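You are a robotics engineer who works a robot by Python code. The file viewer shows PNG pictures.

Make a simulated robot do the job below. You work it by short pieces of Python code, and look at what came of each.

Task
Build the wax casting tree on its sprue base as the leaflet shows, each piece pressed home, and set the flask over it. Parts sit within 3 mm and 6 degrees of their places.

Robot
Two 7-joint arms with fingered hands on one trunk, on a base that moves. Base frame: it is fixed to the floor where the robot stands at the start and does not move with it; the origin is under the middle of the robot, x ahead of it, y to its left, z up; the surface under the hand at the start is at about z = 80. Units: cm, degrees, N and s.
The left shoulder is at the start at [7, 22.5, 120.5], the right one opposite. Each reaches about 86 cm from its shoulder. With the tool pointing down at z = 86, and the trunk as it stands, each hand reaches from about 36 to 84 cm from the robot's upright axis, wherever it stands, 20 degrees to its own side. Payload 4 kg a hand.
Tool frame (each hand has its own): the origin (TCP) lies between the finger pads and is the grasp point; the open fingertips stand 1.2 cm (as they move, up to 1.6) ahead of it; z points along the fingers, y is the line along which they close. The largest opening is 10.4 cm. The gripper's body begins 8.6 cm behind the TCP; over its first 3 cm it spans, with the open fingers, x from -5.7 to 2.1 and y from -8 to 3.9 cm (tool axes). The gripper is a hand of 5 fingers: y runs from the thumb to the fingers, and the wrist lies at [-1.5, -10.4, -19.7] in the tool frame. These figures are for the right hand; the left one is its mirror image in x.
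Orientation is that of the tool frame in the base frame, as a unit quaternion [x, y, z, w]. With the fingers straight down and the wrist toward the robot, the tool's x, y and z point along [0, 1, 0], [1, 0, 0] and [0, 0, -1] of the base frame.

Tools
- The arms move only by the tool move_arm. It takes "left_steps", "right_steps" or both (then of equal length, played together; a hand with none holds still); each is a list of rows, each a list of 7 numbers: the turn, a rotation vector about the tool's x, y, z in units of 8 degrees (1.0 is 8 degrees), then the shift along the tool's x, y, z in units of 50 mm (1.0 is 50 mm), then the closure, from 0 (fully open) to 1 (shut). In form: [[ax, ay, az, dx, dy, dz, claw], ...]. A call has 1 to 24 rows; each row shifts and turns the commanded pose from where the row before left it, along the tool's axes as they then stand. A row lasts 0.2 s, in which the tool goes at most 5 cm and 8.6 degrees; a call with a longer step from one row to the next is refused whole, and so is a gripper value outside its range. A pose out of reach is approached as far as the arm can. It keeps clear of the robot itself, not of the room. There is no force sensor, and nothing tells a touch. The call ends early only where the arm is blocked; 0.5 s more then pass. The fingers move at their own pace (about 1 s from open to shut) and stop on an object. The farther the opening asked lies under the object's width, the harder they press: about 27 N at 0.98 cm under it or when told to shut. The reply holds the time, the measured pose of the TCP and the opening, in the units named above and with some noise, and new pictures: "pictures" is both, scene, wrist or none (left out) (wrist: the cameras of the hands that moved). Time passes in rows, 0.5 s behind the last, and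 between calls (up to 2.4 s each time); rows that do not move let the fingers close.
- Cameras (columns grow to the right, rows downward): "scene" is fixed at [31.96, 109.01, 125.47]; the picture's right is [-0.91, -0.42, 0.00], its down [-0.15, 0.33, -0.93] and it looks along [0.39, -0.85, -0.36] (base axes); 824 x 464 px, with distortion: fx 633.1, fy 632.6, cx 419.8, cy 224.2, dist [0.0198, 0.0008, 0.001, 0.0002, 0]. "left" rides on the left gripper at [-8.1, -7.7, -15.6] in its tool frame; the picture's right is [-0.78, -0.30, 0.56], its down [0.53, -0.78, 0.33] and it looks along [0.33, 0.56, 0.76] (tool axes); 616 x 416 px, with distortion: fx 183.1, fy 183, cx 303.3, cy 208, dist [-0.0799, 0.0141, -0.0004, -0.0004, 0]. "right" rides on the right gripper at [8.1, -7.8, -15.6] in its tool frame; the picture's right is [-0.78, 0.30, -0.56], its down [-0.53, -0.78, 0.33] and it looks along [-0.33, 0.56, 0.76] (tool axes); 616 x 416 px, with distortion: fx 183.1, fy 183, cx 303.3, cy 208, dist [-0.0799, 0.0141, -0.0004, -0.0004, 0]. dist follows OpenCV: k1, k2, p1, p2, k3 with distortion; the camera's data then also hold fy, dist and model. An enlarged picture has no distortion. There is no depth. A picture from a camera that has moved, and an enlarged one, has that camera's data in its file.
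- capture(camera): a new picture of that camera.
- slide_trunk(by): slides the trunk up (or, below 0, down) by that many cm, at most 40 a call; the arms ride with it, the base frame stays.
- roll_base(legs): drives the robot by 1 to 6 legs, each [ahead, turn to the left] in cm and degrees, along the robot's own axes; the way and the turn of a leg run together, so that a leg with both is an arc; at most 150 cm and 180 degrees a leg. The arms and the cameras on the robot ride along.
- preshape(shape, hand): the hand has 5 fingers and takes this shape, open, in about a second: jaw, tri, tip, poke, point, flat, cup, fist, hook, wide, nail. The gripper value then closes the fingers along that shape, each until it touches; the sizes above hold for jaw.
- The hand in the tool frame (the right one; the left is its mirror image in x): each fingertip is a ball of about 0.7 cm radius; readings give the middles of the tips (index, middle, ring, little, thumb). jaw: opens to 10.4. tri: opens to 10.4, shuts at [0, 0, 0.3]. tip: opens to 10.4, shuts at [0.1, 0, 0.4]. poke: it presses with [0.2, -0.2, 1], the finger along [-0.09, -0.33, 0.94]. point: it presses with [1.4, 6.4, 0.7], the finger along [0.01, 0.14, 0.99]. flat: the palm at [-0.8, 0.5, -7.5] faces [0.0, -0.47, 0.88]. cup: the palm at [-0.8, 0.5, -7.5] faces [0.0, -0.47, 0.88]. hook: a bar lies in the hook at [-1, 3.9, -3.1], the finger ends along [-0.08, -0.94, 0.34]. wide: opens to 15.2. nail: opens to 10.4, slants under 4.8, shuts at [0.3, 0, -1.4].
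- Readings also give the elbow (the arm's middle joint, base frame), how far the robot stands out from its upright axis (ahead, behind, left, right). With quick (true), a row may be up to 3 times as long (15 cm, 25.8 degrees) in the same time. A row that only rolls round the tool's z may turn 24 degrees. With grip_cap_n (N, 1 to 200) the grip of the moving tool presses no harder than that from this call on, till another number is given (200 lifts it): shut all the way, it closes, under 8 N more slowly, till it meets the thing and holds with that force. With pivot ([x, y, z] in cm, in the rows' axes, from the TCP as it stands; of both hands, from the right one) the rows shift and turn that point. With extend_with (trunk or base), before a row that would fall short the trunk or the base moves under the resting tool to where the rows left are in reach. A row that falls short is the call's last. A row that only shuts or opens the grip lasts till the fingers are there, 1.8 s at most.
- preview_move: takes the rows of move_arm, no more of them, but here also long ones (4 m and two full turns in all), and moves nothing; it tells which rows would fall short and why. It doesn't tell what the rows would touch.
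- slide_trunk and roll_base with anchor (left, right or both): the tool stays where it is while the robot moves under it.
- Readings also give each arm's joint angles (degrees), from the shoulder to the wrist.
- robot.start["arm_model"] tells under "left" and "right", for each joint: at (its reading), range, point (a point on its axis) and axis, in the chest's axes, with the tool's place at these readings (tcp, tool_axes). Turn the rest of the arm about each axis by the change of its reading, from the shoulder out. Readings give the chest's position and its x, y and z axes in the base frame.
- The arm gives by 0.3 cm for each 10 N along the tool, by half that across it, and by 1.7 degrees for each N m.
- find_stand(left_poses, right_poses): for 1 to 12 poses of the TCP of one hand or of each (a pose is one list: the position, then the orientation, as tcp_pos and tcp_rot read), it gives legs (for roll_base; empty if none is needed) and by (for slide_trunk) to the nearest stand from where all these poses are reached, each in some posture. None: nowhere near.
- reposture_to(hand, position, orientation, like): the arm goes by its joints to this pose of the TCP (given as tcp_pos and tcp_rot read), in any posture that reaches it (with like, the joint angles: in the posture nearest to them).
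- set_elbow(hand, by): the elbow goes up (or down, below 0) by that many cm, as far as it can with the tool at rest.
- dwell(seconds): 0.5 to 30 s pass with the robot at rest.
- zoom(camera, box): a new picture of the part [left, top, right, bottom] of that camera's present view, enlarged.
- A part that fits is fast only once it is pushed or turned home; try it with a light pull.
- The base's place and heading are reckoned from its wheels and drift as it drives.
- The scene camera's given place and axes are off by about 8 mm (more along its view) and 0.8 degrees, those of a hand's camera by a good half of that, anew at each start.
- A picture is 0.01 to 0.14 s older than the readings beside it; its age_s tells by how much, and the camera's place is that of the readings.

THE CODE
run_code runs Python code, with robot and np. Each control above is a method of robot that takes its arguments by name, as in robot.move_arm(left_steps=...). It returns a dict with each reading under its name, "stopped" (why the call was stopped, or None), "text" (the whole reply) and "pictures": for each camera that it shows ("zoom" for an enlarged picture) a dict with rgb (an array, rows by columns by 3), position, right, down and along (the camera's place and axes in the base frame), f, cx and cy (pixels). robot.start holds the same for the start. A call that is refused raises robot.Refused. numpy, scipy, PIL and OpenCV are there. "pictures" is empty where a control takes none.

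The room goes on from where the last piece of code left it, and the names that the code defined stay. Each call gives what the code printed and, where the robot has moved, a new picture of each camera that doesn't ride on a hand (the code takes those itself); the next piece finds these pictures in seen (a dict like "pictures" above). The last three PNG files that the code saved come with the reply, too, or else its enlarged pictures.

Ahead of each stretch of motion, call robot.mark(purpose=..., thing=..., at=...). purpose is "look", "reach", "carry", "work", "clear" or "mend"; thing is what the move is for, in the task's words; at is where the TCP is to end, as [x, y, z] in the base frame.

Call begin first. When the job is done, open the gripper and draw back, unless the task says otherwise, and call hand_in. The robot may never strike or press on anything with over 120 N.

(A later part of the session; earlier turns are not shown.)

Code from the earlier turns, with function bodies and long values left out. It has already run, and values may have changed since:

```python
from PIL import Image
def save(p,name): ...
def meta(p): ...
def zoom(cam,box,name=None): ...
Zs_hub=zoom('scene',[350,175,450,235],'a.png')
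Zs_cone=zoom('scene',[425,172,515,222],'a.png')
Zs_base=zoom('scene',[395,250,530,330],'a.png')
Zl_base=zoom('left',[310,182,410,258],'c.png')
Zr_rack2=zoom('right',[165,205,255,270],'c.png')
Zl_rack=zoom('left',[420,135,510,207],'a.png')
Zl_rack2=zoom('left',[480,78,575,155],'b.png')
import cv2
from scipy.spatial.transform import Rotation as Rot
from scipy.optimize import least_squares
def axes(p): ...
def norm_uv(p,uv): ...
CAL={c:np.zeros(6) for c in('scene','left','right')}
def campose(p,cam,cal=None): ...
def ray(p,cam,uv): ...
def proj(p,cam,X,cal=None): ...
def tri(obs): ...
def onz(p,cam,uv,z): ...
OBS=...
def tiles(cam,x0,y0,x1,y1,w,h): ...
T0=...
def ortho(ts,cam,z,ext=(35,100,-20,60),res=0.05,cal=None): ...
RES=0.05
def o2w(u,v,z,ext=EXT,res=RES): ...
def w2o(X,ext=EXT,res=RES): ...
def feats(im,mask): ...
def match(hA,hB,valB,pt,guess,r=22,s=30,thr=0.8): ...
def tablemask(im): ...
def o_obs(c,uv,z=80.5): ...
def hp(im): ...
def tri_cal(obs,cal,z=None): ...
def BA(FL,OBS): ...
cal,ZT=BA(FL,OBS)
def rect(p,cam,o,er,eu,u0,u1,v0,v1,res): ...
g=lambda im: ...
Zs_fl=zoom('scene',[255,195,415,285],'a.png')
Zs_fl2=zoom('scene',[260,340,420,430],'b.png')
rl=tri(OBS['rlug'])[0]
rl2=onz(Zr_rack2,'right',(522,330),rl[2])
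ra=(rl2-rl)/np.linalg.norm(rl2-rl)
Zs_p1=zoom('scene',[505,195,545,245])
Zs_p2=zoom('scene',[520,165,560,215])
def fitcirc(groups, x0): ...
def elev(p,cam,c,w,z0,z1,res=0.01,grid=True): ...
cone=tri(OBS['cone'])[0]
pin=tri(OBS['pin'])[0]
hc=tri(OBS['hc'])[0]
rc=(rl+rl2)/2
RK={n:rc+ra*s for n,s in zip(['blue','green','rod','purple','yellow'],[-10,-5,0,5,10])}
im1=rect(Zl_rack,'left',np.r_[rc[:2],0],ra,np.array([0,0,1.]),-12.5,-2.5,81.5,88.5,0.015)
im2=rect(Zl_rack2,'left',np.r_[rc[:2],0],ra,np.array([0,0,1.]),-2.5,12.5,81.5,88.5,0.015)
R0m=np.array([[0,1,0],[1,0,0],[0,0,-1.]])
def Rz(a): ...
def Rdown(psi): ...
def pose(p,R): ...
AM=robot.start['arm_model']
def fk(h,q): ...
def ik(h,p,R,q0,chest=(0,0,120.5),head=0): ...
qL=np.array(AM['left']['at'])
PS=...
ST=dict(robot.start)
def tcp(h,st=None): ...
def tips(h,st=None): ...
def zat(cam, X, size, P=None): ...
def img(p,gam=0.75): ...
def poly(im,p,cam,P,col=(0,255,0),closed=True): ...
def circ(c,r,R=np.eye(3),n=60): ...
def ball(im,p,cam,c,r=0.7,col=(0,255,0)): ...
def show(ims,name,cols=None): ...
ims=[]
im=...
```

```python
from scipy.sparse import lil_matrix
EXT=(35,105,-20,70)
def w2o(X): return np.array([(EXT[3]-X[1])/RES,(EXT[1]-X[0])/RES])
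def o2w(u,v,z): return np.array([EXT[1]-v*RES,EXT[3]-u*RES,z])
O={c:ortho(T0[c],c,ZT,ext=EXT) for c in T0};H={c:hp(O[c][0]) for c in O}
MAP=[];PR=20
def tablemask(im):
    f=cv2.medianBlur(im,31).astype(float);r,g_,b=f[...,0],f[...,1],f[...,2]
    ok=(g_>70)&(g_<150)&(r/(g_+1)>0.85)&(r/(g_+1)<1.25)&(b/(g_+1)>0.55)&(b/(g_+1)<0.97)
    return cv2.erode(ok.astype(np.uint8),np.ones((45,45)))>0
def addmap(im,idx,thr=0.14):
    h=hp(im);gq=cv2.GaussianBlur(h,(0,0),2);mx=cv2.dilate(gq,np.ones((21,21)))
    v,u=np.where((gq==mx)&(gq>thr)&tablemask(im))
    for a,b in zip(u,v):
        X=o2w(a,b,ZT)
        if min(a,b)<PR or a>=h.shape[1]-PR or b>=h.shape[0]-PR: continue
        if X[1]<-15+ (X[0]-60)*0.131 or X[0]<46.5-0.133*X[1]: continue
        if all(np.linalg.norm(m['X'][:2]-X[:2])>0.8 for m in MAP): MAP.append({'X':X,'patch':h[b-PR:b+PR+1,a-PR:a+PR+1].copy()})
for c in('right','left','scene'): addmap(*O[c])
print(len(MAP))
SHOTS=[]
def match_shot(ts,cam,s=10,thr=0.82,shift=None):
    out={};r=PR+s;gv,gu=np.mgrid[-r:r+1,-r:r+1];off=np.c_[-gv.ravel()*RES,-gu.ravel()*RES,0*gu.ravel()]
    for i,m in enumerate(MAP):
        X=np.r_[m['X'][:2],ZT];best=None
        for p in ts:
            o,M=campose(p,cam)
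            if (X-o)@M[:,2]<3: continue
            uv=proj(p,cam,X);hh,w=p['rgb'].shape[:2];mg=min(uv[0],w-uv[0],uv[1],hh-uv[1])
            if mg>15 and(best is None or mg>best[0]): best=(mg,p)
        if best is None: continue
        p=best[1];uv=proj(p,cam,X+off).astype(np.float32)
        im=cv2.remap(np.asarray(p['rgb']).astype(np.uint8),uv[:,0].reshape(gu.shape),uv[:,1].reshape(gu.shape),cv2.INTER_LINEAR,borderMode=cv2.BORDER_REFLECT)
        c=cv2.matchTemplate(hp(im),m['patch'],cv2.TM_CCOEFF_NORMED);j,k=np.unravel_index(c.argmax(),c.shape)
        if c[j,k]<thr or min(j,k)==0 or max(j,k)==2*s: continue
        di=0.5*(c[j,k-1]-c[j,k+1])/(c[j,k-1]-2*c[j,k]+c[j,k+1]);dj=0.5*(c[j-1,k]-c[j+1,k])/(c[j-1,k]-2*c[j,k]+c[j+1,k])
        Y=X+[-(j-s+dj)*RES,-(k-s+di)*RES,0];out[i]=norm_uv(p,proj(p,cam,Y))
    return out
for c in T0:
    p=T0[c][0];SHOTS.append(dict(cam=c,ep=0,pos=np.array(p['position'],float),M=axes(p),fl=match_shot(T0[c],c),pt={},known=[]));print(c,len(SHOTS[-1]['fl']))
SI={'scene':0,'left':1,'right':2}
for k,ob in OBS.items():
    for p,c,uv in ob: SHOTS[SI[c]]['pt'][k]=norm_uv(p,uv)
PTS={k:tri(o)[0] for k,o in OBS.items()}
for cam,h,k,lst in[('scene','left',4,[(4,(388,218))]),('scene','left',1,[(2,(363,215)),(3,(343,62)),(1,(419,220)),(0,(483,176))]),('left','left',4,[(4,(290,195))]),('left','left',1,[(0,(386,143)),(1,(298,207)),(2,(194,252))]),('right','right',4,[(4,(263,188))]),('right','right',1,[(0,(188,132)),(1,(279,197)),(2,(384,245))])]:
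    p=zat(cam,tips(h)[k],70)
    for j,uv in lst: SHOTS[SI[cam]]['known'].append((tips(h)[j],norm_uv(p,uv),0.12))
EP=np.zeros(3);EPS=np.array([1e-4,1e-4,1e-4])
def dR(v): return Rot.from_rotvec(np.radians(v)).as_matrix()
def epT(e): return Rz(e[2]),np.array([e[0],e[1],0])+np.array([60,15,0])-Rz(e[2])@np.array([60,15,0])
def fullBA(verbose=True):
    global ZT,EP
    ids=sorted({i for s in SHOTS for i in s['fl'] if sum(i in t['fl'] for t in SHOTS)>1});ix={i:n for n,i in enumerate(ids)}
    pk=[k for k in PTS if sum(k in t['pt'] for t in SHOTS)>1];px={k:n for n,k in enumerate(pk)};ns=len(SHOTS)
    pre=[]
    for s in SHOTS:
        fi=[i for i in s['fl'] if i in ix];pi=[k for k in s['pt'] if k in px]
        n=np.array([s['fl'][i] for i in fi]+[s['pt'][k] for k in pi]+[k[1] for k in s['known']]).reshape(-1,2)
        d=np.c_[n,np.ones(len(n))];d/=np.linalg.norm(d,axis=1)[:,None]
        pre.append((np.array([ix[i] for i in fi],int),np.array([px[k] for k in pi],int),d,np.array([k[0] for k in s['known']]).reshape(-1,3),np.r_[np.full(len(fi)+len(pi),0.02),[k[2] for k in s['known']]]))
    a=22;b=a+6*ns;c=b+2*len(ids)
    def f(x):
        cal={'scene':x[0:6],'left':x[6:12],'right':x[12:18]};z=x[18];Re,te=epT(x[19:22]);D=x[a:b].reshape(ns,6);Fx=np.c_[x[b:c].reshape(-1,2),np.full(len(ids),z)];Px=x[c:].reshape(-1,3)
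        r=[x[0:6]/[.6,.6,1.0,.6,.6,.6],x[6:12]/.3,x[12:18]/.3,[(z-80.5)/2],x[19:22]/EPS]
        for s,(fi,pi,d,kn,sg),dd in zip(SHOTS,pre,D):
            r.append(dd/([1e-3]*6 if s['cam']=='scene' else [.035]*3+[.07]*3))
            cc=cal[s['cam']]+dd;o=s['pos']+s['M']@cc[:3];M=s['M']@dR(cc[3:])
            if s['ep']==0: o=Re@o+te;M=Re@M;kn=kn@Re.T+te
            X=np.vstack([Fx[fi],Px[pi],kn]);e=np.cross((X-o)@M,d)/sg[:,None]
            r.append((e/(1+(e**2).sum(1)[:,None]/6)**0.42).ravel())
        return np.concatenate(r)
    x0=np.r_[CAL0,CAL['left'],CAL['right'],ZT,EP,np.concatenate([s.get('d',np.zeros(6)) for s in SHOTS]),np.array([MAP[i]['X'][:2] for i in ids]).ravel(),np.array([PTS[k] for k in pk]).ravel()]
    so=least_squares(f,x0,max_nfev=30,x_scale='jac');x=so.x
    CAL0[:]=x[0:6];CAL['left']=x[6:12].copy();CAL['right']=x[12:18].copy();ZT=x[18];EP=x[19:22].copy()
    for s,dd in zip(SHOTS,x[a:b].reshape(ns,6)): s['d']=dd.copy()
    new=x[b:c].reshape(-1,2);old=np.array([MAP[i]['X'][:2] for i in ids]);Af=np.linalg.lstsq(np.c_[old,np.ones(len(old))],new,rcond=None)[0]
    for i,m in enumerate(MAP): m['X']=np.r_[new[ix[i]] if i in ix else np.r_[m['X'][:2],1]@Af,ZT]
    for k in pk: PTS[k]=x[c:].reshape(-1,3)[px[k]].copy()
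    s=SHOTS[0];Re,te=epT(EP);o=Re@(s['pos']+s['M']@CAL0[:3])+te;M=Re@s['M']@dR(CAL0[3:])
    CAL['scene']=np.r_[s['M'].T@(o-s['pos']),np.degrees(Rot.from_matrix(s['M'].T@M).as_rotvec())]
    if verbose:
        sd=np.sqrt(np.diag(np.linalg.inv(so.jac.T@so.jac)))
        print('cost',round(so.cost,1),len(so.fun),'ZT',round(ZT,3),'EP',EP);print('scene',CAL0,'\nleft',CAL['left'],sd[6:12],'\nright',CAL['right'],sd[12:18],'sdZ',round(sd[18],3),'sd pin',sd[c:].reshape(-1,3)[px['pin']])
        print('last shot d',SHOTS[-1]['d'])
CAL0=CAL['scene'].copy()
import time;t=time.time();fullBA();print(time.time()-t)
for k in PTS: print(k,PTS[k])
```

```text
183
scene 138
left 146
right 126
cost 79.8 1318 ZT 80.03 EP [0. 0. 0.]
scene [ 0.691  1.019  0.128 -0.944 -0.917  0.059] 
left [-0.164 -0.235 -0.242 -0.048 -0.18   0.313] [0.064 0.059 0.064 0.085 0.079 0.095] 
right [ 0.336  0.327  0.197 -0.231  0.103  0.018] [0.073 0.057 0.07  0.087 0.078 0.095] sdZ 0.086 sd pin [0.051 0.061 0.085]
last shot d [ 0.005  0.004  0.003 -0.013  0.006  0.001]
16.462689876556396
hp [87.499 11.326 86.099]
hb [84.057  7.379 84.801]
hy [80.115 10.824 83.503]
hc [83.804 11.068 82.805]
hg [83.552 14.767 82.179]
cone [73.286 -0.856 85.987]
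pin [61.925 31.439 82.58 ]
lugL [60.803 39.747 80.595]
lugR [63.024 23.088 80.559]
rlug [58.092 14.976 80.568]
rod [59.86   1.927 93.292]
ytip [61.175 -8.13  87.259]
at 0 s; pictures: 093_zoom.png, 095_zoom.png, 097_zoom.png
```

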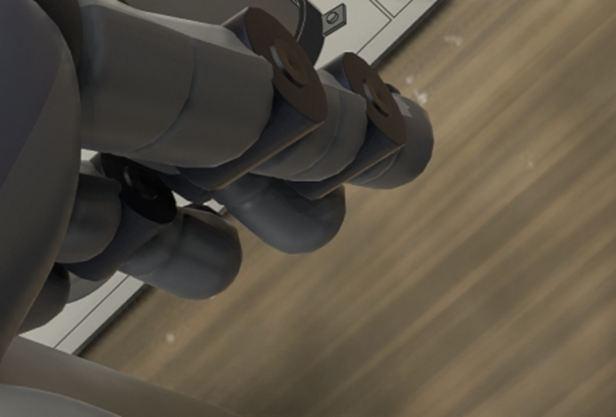

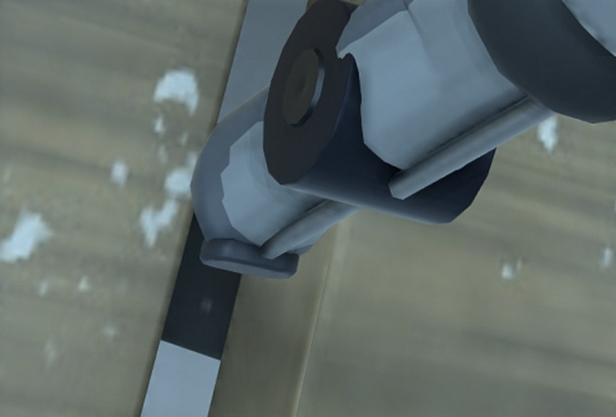

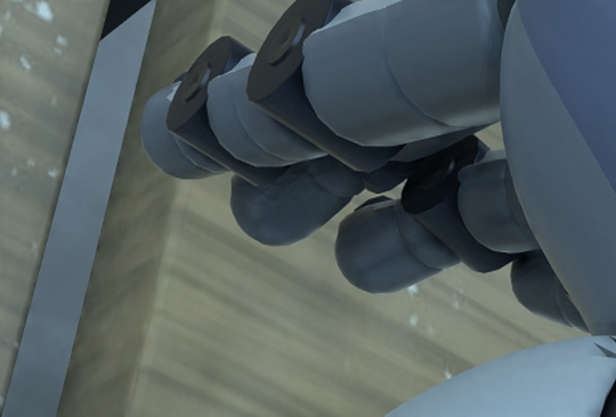

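```python
def upd(r,keys=('left',)):
    for k,v in r.items():
        if k not in('pictures','text'): ST[k]=v
    print('t',r.get('time_s'),'stopped',r.get('stopped'))
    for h in keys:
        p,R=tcp(h);print(h,p,'psi',round(np.degrees(np.arctan2(R[1,1],R[0,1])),2),'z axis',R[:,2],'gap',ST[h+'_finger_gap'],'q',ST[h+'_joint angles'])
    return r
robot.mark(purpose='reach',thing='wax cone',at=[62.4,32.9,106.6])
r=upd(robot.roll_base(legs=[[11,0]]),('left','right'));print(r['text'])
r=upd(robot.preshape(shape='tri',hand='left'));print(ST['left_fingertips'])
a=zat('scene',tcp('left')[0]+[0,0,5],230);save(a,'a.png')
b=zoom('left',[215,160,385,320],'b.png')
print(robot.preview_move(left_steps=[[0,0,5,1,0,0,0]])['text'])
```

```text
t 1.6 stopped None
left [ 62.8   32.78 106.58] psi -0.08 z axis [-0.001  0.001 -1.   ] gap 10.38 q [41.2, 53.5, -14.0, 117.9, 53.8, -99.7, 30.7]
right [ 71.34 -10.28 105.59] psi 0.0 z axis [ 0.  0. -1.] gap 10.38 q [80.9, 31.1, -69.1, 99.5, -128.7, 90.1, -119.0]
time_s: 1.6
left_tcp_pos: [62.8, 32.78, 106.58]
left_tcp_rot: [0.708, 0.707, 0.0, -0.001]
left_finger_gap: 10.38
left_shape: jaw
left_fingertips: [[-0.65, 5.81, 0.31], [1.18, 5.9, 0.39], [2.84, 5.93, 0.05], [4.25, 5.68, -1.9], [0.07, -5.97, 0.22]]
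left_joint angles: [41.2, 53.5, -14.0, 117.9, 53.8, -99.7, 30.7]
left_elbow: [32.91, 48.83, 106.75]
right_tcp_pos: [71.34, -10.28, 105.59]
right_tcp_rot: [0.707, 0.707, 0.0, 0.0]
right_finger_gap: 10.38
right_shape: jaw
right_fingertips: [[0.56, 5.77, 0.24], [-1.09, 5.98, 0.43], [-2.78, 5.97, 0.08], [-4.25, 5.69, -1.97], [-0.05, -5.91, 0.17]]
right_joint angles: [80.9, 31.1, -69.1, 99.5, -128.7, 90.1, -119.0]
right_elbow: [47.03, -37.97, 116.58]
trunk travel left (down, up): [-70.0, 24.0]
robot x, y, heading: [11.33, -0.22, -0.2]
stands out: [68.0, 27.0, 56.9, 45.3]
chest position: [11.4, 0.06, 120.43]
chest axes: [[1.0, -0.0014, -0.0015], [0.0014, 1.0, -0.0002], [0.0015, 0.0002, 1.0]]
t 2.5 stopped None
left [ 62.64  32.86 106.59] psi 0.0 z axis [ 0.  0. -1.] gap 10.22 q [41.3, 53.5, -14.0, 117.9, 53.8, -99.8, 30.8]
[[-0.78, 5.8, 0.33], [0.89, 5.91, 0.36], [2.46, -0.77, -5.03], [3.6, -0.9, -5.5], [0.07, -5.97, 0.22]]
every row is in reach
left fingertips at the last pose, as now bent (base frame): [[66.5, 33.5, 106.3], [67.7, 34.7, 106.2], [63.6, 40.3, 111.6], [64.2, 41.2, 112.2], [58.1, 41.6, 106.5]]
at 2 s; pictures: scene, a.png, b.png
```

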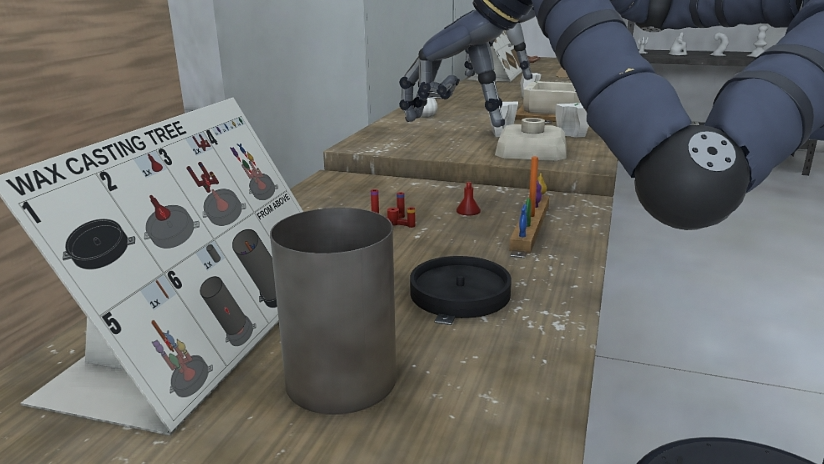

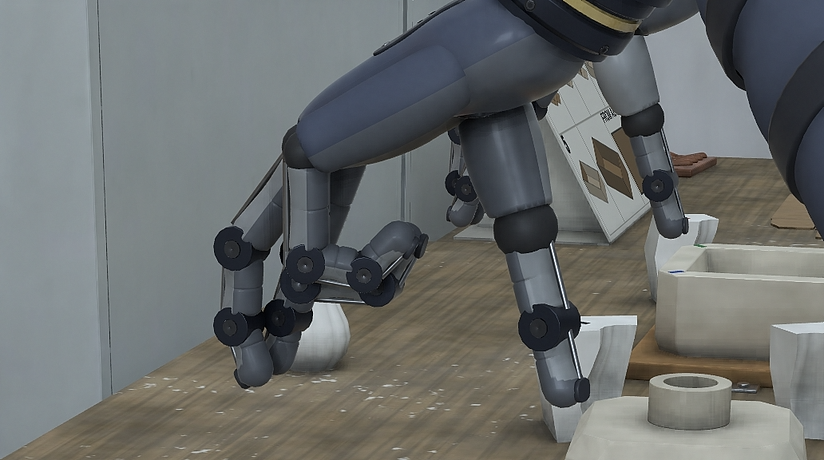

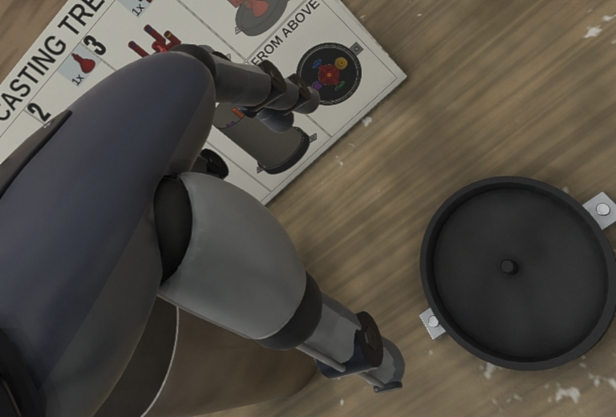

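```python
def autotiles(cam,w=154,h=104,minn=4,maxt=9):
    P=robot.capture(camera=cam)['pictures'][cam];o,M=campose(P,cam)
    X=np.array([m['X'] for m in MAP]);q=(X-o)@M;X=X[(q[:,2]>3)&(np.hypot(q[:,0],q[:,1])<2.3*q[:,2])];uv=proj(P,cam,X)
    uv=uv[(uv[:,0]>5)&(uv[:,0]<611)&(uv[:,1]>5)&(uv[:,1]<411)];out=[]
    c=np.array([(x,y) for x in range(0,616-w+1,14) for y in range(0,416-h+1,13)])
    while len(uv) and len(out)<maxt:
        ins=(uv[None,:,0]>c[:,None,0]+6)&(uv[None,:,0]<c[:,None,0]+w-6)&(uv[None,:,1]>c[:,None,1]+6)&(uv[None,:,1]<c[:,None,1]+h-6)
        k=ins.sum(1).argmax()
        if ins[k].sum()<minn: break
        out.append(zoom(cam,[int(c[k,0]),int(c[k,1]),int(c[k,0]+w),int(c[k,1]+h)]));uv=uv[~ins[k]]
    return P,out
def addshot(cam,s=12,**kw):
    P,ts=autotiles(cam,**kw);fl=match_shot(ts,cam,s=s)
    SHOTS.append(dict(cam=cam,ep=1,pos=np.array(P['position'],float),M=axes(P),fl=fl,pt={},known=[]));print(cam,'tiles',len(ts),'flecks',len(fl),P['position']);return P
EPS=np.array([.5,.5,.5])
PL=addshot('left',s=16);PR_=addshot('right',s=16)
t=time.time();fullBA();print(time.time()-t)
for s in SHOTS: print(s['cam'],s['d'])
for k in PTS: print(k,PTS[k])
show([img(PL),img(PR_)],'a.png')
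```

```text
left tiles 7 flecks 130 [ 54.81  24.72 122.26]
right tiles 8 flecks 105 [ 63.57  -2.02 121.38]
cost 196.2 2098 ZT 80.045 EP [-0.09  -0.086 -0.017]
scene [ 0.687  1.01   0.169 -0.944 -0.909  0.057] 
left [-0.172 -0.254 -0.262 -0.028 -0.174  0.266] [0.06  0.056 0.059 0.072 0.061 0.086] 
right [ 0.324  0.323  0.192 -0.266  0.08   0.036] [0.07  0.054 0.066 0.073 0.062 0.086] sdZ 0.086 sd pin [0.064 0.071 0.085]
last shot d [-0.008 -0.004 -0.004 -0.037 -0.016  0.018]
32.305793046951294
scene [ 0.  0.  0. -0. -0.  0.]
left [ 0.008  0.013  0.021 -0.021 -0.014  0.067]
right [ 0.012  0.008  0.007  0.022  0.021 -0.016]
left [-0.011 -0.017 -0.025  0.02   0.004 -0.052]
right [-0.008 -0.004 -0.004 -0.037 -0.016  0.018]
hp [87.389 11.235 86.111]
hb [83.948  7.291 84.813]
hy [80.008 10.736 83.516]
hc [83.696 10.979 82.818]
hg [83.444 14.676 82.195]
cone [73.179 -0.937 85.999]
pin [61.836 31.347 82.593]
lugL [60.717 39.652 80.608]
lugR [62.92  22.997 80.573]
rlug [57.996 14.893 80.583]
rod [59.761  1.848 93.3  ]
ytip [61.07  -8.205 87.271]
at 2 s; pictures: a.png
```

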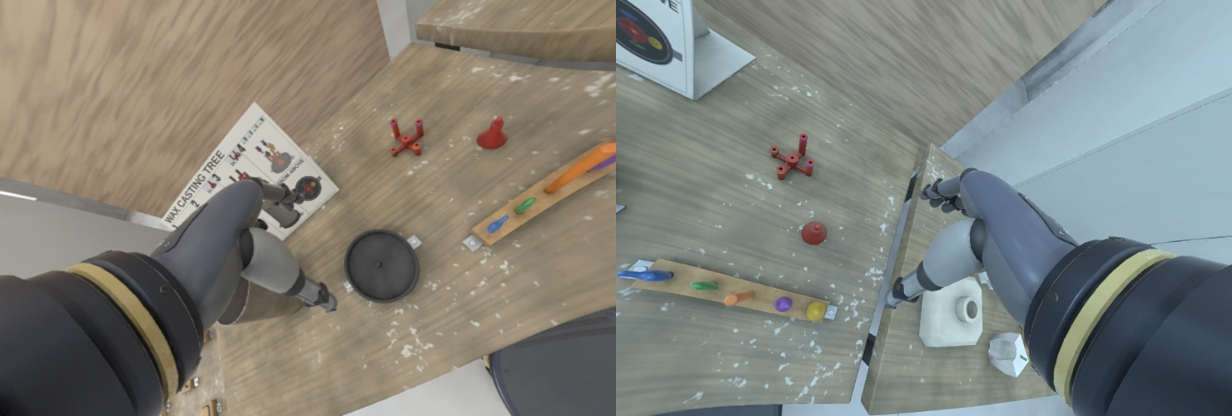

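```python
def rack():
    global RK,ra,ZR
    rl=PTS['rlug'];rl2=RL2()
    ra=(rl2-rl);ra[2]=0;L=np.linalg.norm(ra);ra/=L;rc=(rl+rl2)/2
    print('rack len',L,'dir',np.degrees(np.arctan2(ra[1],ra[0])),'lug dir',np.degrees(np.arctan2(*(PTS['lugR']-PTS['lugL'])[[1,0]])))
    RK={n:rc+ra*s*L/26.0 for n,s in zip(['blue','green','rod','purple','yellow'],[-10,-5,0,5,10])}
def oldray(p,cam,uv):
    s=SHOTS[SI[cam]];cc=(CAL0 if cam=='scene' else CAL[cam])+s['d'];Re,te=epT(EP)
    o=Re@(s['pos']+s['M']@cc[:3])+te;d=Re@s['M']@dR(cc[3:])@np.r_[norm_uv(p,uv),1];return o,d/np.linalg.norm(d)
def RL2():
    o,d=oldray(Zr_rack2,'right',(522,330));return o+d*(PTS['rlug'][2]-o[2])/d[2]
rack();print(RK)
ZP={}
ims=[]
for n in['blue','green','purple','yellow']:
    X=np.r_[RK[n][:2],85.]
    for cam,P in(('right',PR_),('left',PL)):
        p=zat(cam,X,66,P);ZP[n,cam]=p;im=img(p)
        poly(im,p,cam,[np.r_[X[:2],82.2],np.r_[X[:2],87.4]],closed=False);poly(im,p,cam,circ(np.r_[X[:2],82.25],.58))
        poly(im,p,cam,[np.r_[X[:2],87.3]-ra*1.3,np.r_[X[:2],87.3]+ra*1.3],(255,255,255),False)
        ims.append(im)
show(ims[:4],'a.png',2);show(ims[4:],'b.png',2)
Zl_fl=zoom('left',[195,240,325,345],'c.png')
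```

```text
rack len 26.3104951463008 dir -82.32143786524139 lug dir -82.46566300309871
{'blue': array([58.402, 11.885, 80.583]), 'green': array([59.078,  6.87 , 80.583]), 'rod': array([59.754,  1.856, 80.583]), 'purple': array([60.43 , -3.158, 80.583]), 'yellow': array([61.106, -8.173, 80.583])}
at 2 s; pictures: a.png, b.png, c.png
```

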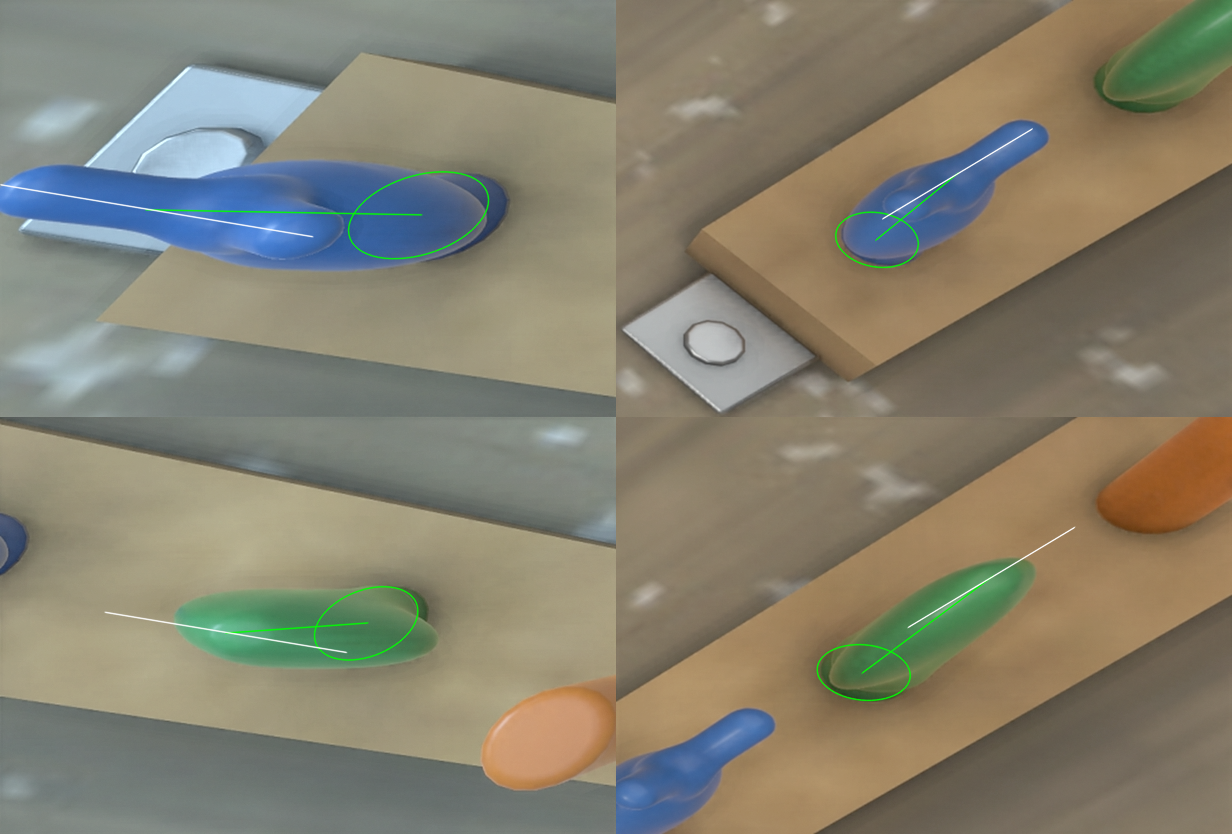

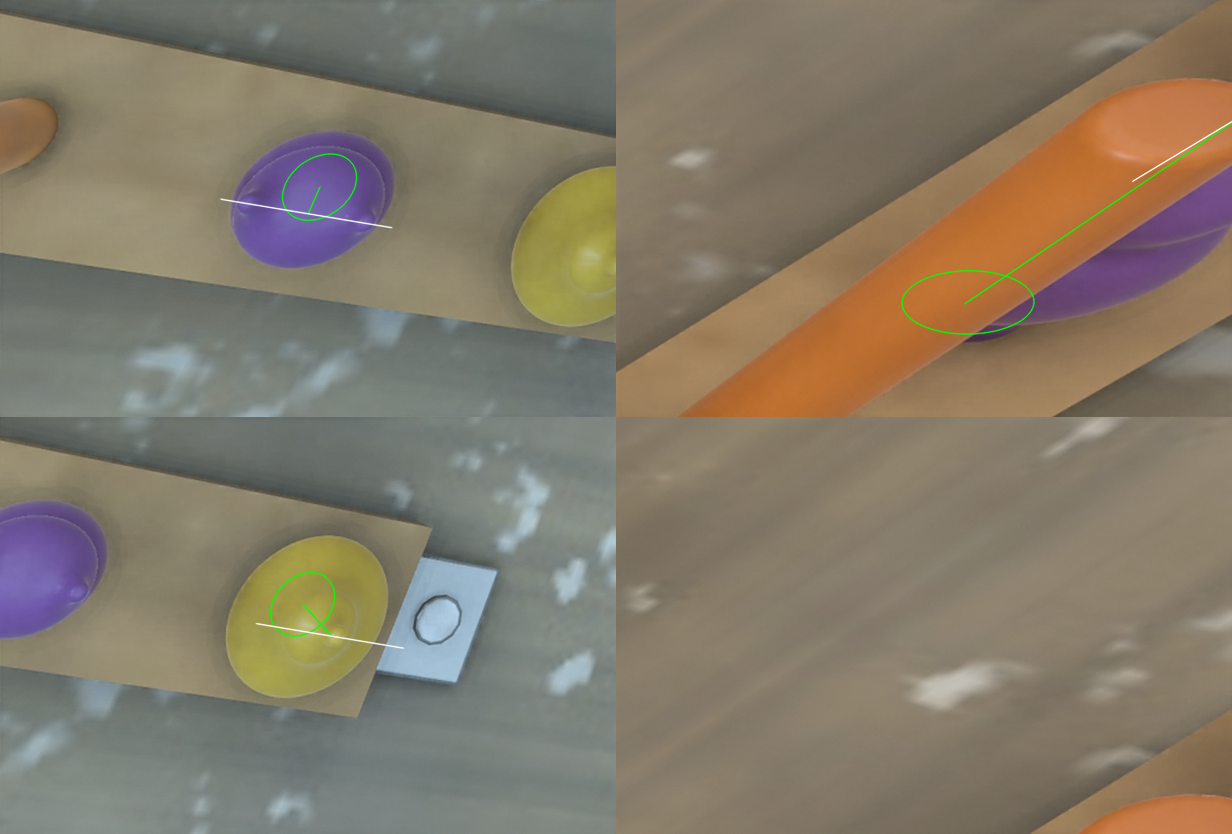

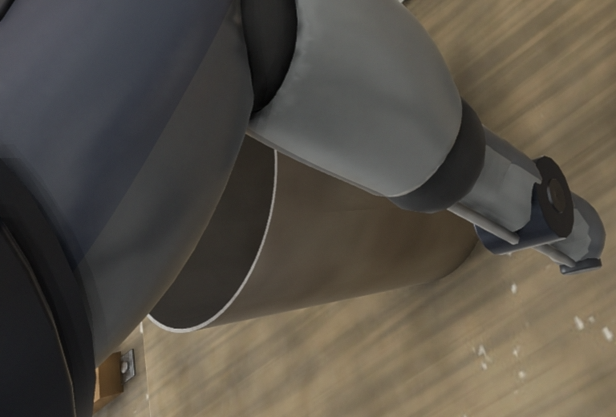

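```python
from scipy.spatial.transform import Slerp
rc=RK['rod'].copy();RK={n:rc+ra*s for n,s in zip(['blue','green','rod','purple','yellow'],[-10,-5,0,5,10])}
CMD={h:[tcp(h)[0],Rdown(0),0.0] for h in('left','right')}
def plan(h,wps,step=4.2,ang=7.5,n=None,rnd=2.5,ease=True):
    # wps: list of (pos,R,claw); None keeps the value before
    P=[CMD[h][0]];Rs=[CMD[h][1]];C=[CMD[h][2]]
    for p,R,c in wps:
        P.append(P[-1] if p is None else np.array(p,float));Rs.append(Rs[-1] if R is None else R);C.append(C[-1] if c is None else c)
    P=np.array(P);RR=Rot.from_matrix(np.array(Rs))
    L=[max(np.linalg.norm(P[i+1]-P[i]),np.degrees((RR[i].inv()*RR[i+1]).magnitude())*step/ang,1e-3) for i in range(len(P)-1)]
    S=np.r_[0,np.cumsum(L)];tot=S[-1]
    if n is None: n=max(1,int(np.ceil(tot/step+(1.6 if ease and tot>step*0.6 else 0))))
    w=np.ones(n)
    if ease and n>=3: w[0]=0.5;w[-1]=0.35;w[-2]=0.75
    s=np.cumsum(w)/w.sum()*tot;sl=Slerp(S,RR);out=[]
    for x in s:
        k=min(rnd,x,tot-x);xs=np.clip(x+np.linspace(-k,k,9),0,tot)
        out.append((np.array([np.interp(xs,S,P[:,j]).mean() for j in range(3)]),sl(min(x,tot)).as_matrix(),float(np.interp(x,S,C))))
    return out
def torows(h,pl):
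    p,R,_=CMD[h];rows=[]
    for q,Q,c in pl:
        rows.append(np.r_[np.degrees(Rot.from_matrix(R.T@Q).as_rotvec())/8,R.T@(q-p)/5,c].tolist());p,R=q,Q
    return rows
def run(pl=None,right=None,preview=False,**kw):
    a={}
    if pl: a['left_steps']=torows('left',pl)
    if right: a['right_steps']=torows('right',right)
    if preview: print(len(pl or right),robot.preview_move(**a)['text']);return
    r=robot.move_arm(**a,**kw);hs=[h for h in('left','right') if h+'_steps' in a];upd(r,hs)
    for h,x in(('left',pl),('right',right)):
        if x:
            CMD[h]=[x[-1][0].copy(),x[-1][1].copy(),x[-1][2]];p,R=tcp(h)
            print('  err',p-CMD[h][0],np.degrees(Rot.from_matrix(R@CMD[h][1].T).as_rotvec()))
    if r.get('stopped'): print(r['text'])
    return r
def hold(n=1,c=None,h='left'): return [(CMD[h][0].copy(),CMD[h][1].copy(),CMD[h][2] if c is None else c)]*n
cone=PTS['cone']
pl=plan('left',[([71.5,6,97],Rdown(-5),0.5),([cone[0],cone[1],90.5],Rdown(-5),0.55)])
pr=plan('right',[([52,-30,106],None,None)],n=len(pl))
run(pl,pr,preview=True)
robot.mark(purpose='reach',thing='wax cone',at=[cone[0],cone[1],84.2])
run(pl,pr);print(ST['left_fingertips'])
PL=addshot('left',s=12)
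```

```text
12 every row is in reach
left fingertips at the last pose, as now bent (base frame): [[78.8, -2.3, 90.3], [79.1, -0.6, 90.2], [72.5, 1.6, 95.6], [72.4, 2.7, 96.2], [67.2, -0.5, 90.4]]
right fingertips at the last pose, as now bent (base frame): [[57.7, -29.4, 105.8], [57.8, -31.1, 105.7], [57.8, -32.8, 106.1], [57.6, -34.3, 108.0], [46.0, -30.0, 105.9]]
t 5.4 stopped None
left [73.04 -1.   90.49] psi -4.78 z axis [ 0.     0.003 -1.   ] gap 4.69 q [50.7, 6.6, -51.7, 84.0, 16.5, -85.5, 45.8]
right [ 51.89 -29.92 106.12] psi 0.08 z axis [ 0.001 -0.001 -1.   ] gap 10.38 q [71.8, 85.4, -57.9, 140.2, -110.4, 78.4, -124.4]
  err [-0.139 -0.063 -0.01 ] [ 0.162 -0.007  0.218]
  err [-0.11  0.08  0.12] [-0.081 -0.081  0.081]
[[-0.76, 2.93, 0.37], [0.91, 2.94, 0.38], [2.52, -0.67, -5.48], [3.6, -0.86, -6.15], [-0.03, -3.16, 0.29]]
left tiles 6 flecks 39 [ 64.5   -8.47 106.07]
at 5 s; pictures: scene, 137_zoom.png, 138_zoom.png, 139_zoom.png
```

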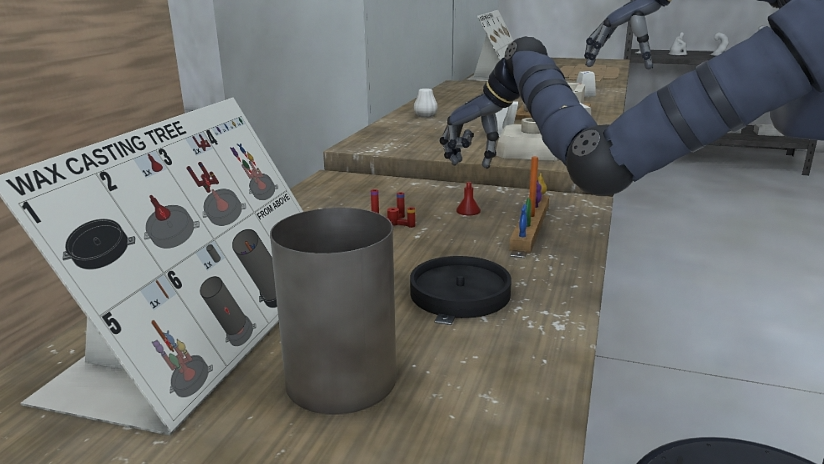

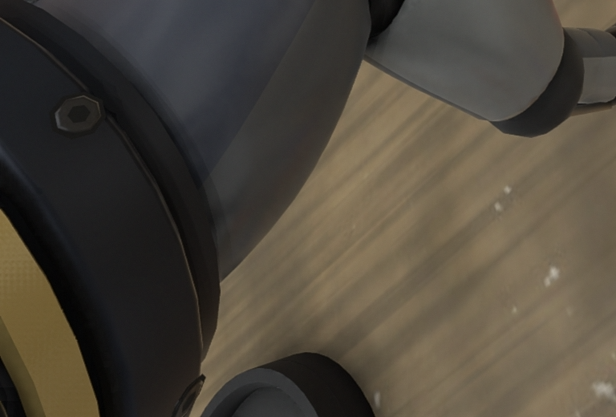

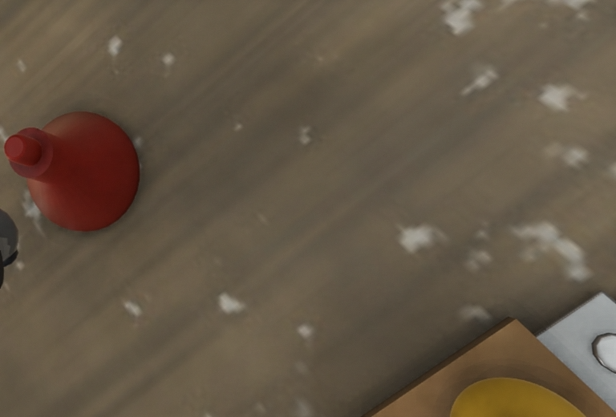

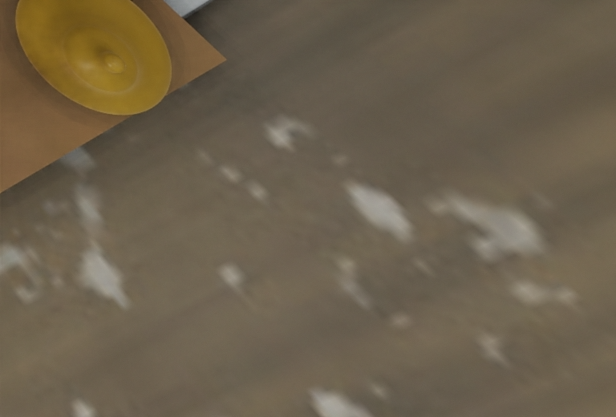

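```python
fullBA()
for k in('cone','pin','hc'): print(k,PTS[k])
PS_=robot.capture(camera='scene')['pictures']['scene']
def cone_ov(im,p,cam,top,R=np.eye(3),col=(0,255,0)):
    for dz,r in((0,.37),(-1.18,.89),(-3.35,.89),(-5.95,2.38)): poly(im,p,cam,circ(top+R@[0,0,dz],r,R),col)
def views(X,szs=(110,90),f=None,name='a.png',cams=('scene','left')):
    out={};ims=[]
    for cam,sz in zip(cams,szs):
        p=zat(cam,X,sz);out[cam]=p;im=img(p)
        if f: f(im,p,cam)
        ims.append(im)
    show(ims,name);return out
def f(im,p,cam):
    cone_ov(im,p,cam,PTS['cone'])
    for t in tips('left')[[0,1,4]]: ball(im,p,cam,t,0.66,(255,255,0))
V=views(PTS['cone']+[0,0,0.5],(140,110),f)
print(robot.capture(camera='left')['pictures']['left']['position'],tcp('left')[0]+tcp('left')[1]@[-8.1,-7.7,-15.6])
```

```text
cost 199.8 2221 ZT 79.969 EP [-0.108 -0.102 -0.016]
scene [ 0.744  1.063 -0.044 -0.945 -0.967  0.036] 
left [-0.175 -0.24  -0.296 -0.078 -0.201  0.217] [0.054 0.052 0.053 0.055 0.048 0.061] 
right [ 0.379  0.327  0.212 -0.229  0.066 -0.006] [0.055 0.049 0.061 0.06  0.057 0.068] sdZ 0.059 sd pin [0.063 0.068 0.063]
last shot d [-0.006  0.009 -0.012 -0.039 -0.006 -0.004]
cone [73.23  -0.98  85.937]
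pin [61.827 31.364 82.523]
hc [83.759 10.974 82.749]
[ 64.5   -8.47 106.07] [ 64.69   -8.474 106.068]
at 5 s; pictures: a.png
```

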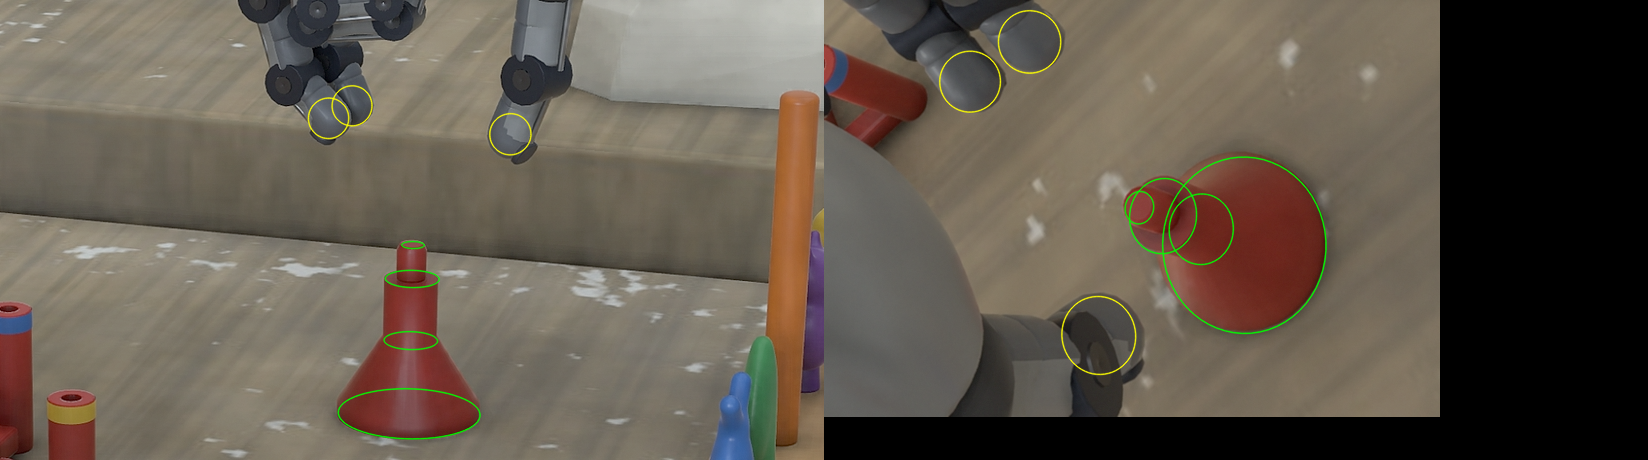

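```python
cone=PTS['cone'];BIAS=np.array([-0.2,-0.06,0.0])
tg=np.r_[cone[:2],84.15]-Rdown(-5)@[0.04,-0.08,0]-BIAS
pl=plan('left',[(tg,None,0.62)],step=3)
run(pl)
def f(im,p,cam):
    cone_ov(im,p,cam,PTS['cone'])
    for t in tips('left')[[0,1,4]]: ball(im,p,cam,t,0.66,(255,255,0))
V=views(PTS['cone']+[0,0,-2],(90,80),f,'a.png')
print(V['left']['position'],tcp('left')[0]+tcp('left')[1]@[-8.1,-7.7,-15.6],ST['left_fingertips'])
```

```text
t 6.7 stopped None
left [73.28 -1.08 84.2 ] psi -4.78 z axis [ 0.     0.003 -1.   ] gap 3.82 q [47.0, 6.5, -54.6, 78.0, 13.8, -76.7, 47.4]
  err [-0.227 -0.113  0.05 ] [ 0.162 -0.007  0.218]
[64.88 -8.62 99.85] [64.93  -8.554 99.778] [[-0.91, 2.7, 0.47], [0.91, 2.67, 0.42], [2.52, -0.67, -5.48], [3.6, -0.86, -6.15], [0.04, -2.69, 0.32]]
at 7 s; pictures: scene, a.png
```

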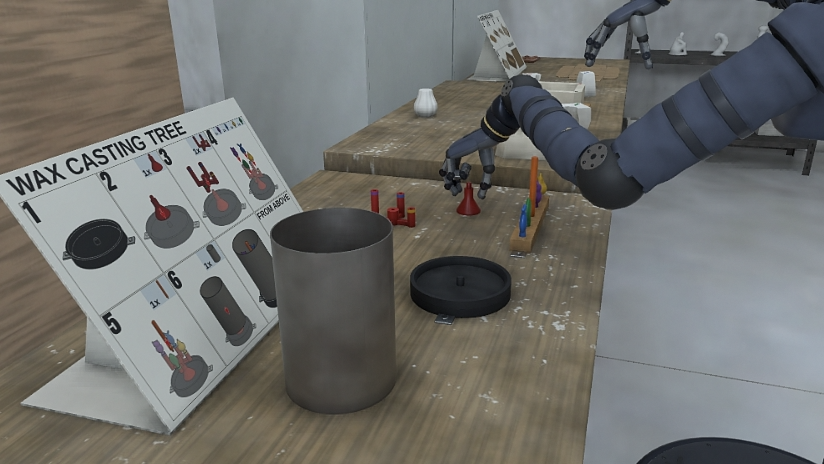

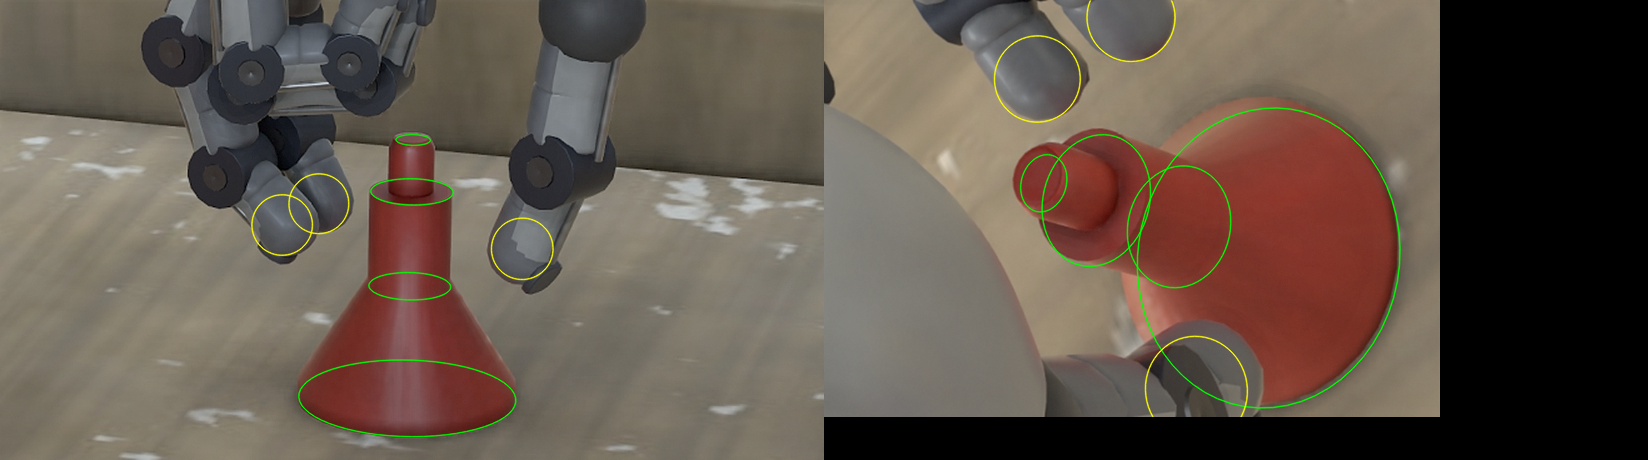

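```python
r=run(hold(1,1.0),grip_cap_n=20);print(ST['left_fingertips'])
pin=PTS['pin']
if 1.0<ST['left_finger_gap']<2.2:
    robot.mark(purpose='carry',thing='wax cone',at=[pin[0],pin[1],85.5])
    p0=CMD['left'][0]
    pl=plan('left',[(p0+[0,0.5,5.5],None,None),(np.r_[pin[:2]+[1,-3],90.5],Rdown(0),None),(np.r_[pin[:2],87.6]-BIAS,None,None)])
    run(pl);print(ST['left_fingertips'])
    PL=addshot('left')
    def f(im,p,cam):
        cone_ov(im,p,cam,tcp('left')[0]+[0,0,1.75]);poly(im,p,cam,circ(pin,.45),(0,255,255));poly(im,p,cam,circ(pin,6.8),(0,255,255))
    V=views(pin+[0,0,2.5],(130,100),f,'a.png')
```

```text
t 8.2 stopped None
left [73.3  -1.03 84.22] psi -4.78 z axis [ 0.     0.003 -1.   ] gap 1.33 q [47.0, 6.5, -54.6, 78.1, 13.8, -76.7, 47.4]
  err [-0.207 -0.063  0.07 ] [ 0.162 -0.007  0.218]
[[-0.89, 1.1, 0.39], [0.95, 1.28, 0.34], [2.52, -0.67, -5.48], [3.6, -0.86, -6.15], [-0.05, -1.77, 0.34]]
t 11.0 stopped None
left [62.05 31.52 87.78] psi -0.24 z axis [ 0.  0. -1.] gap 0.91 q [19.8, 59.0, -28.5, 116.0, 38.6, -68.2, 39.8]
  err [0.023 0.096 0.18 ] [ 0.     0.    -0.243]
[[-0.86, 0.84, 0.37], [0.83, 1.2, 0.41], [2.43, -0.41, -6.59], [3.7, -0.49, -7.16], [0.03, -1.27, 0.32]]
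left tiles 9 flecks 92 [ 54.21  23.3  103.35]
at 11 s; pictures: scene, a.png
```

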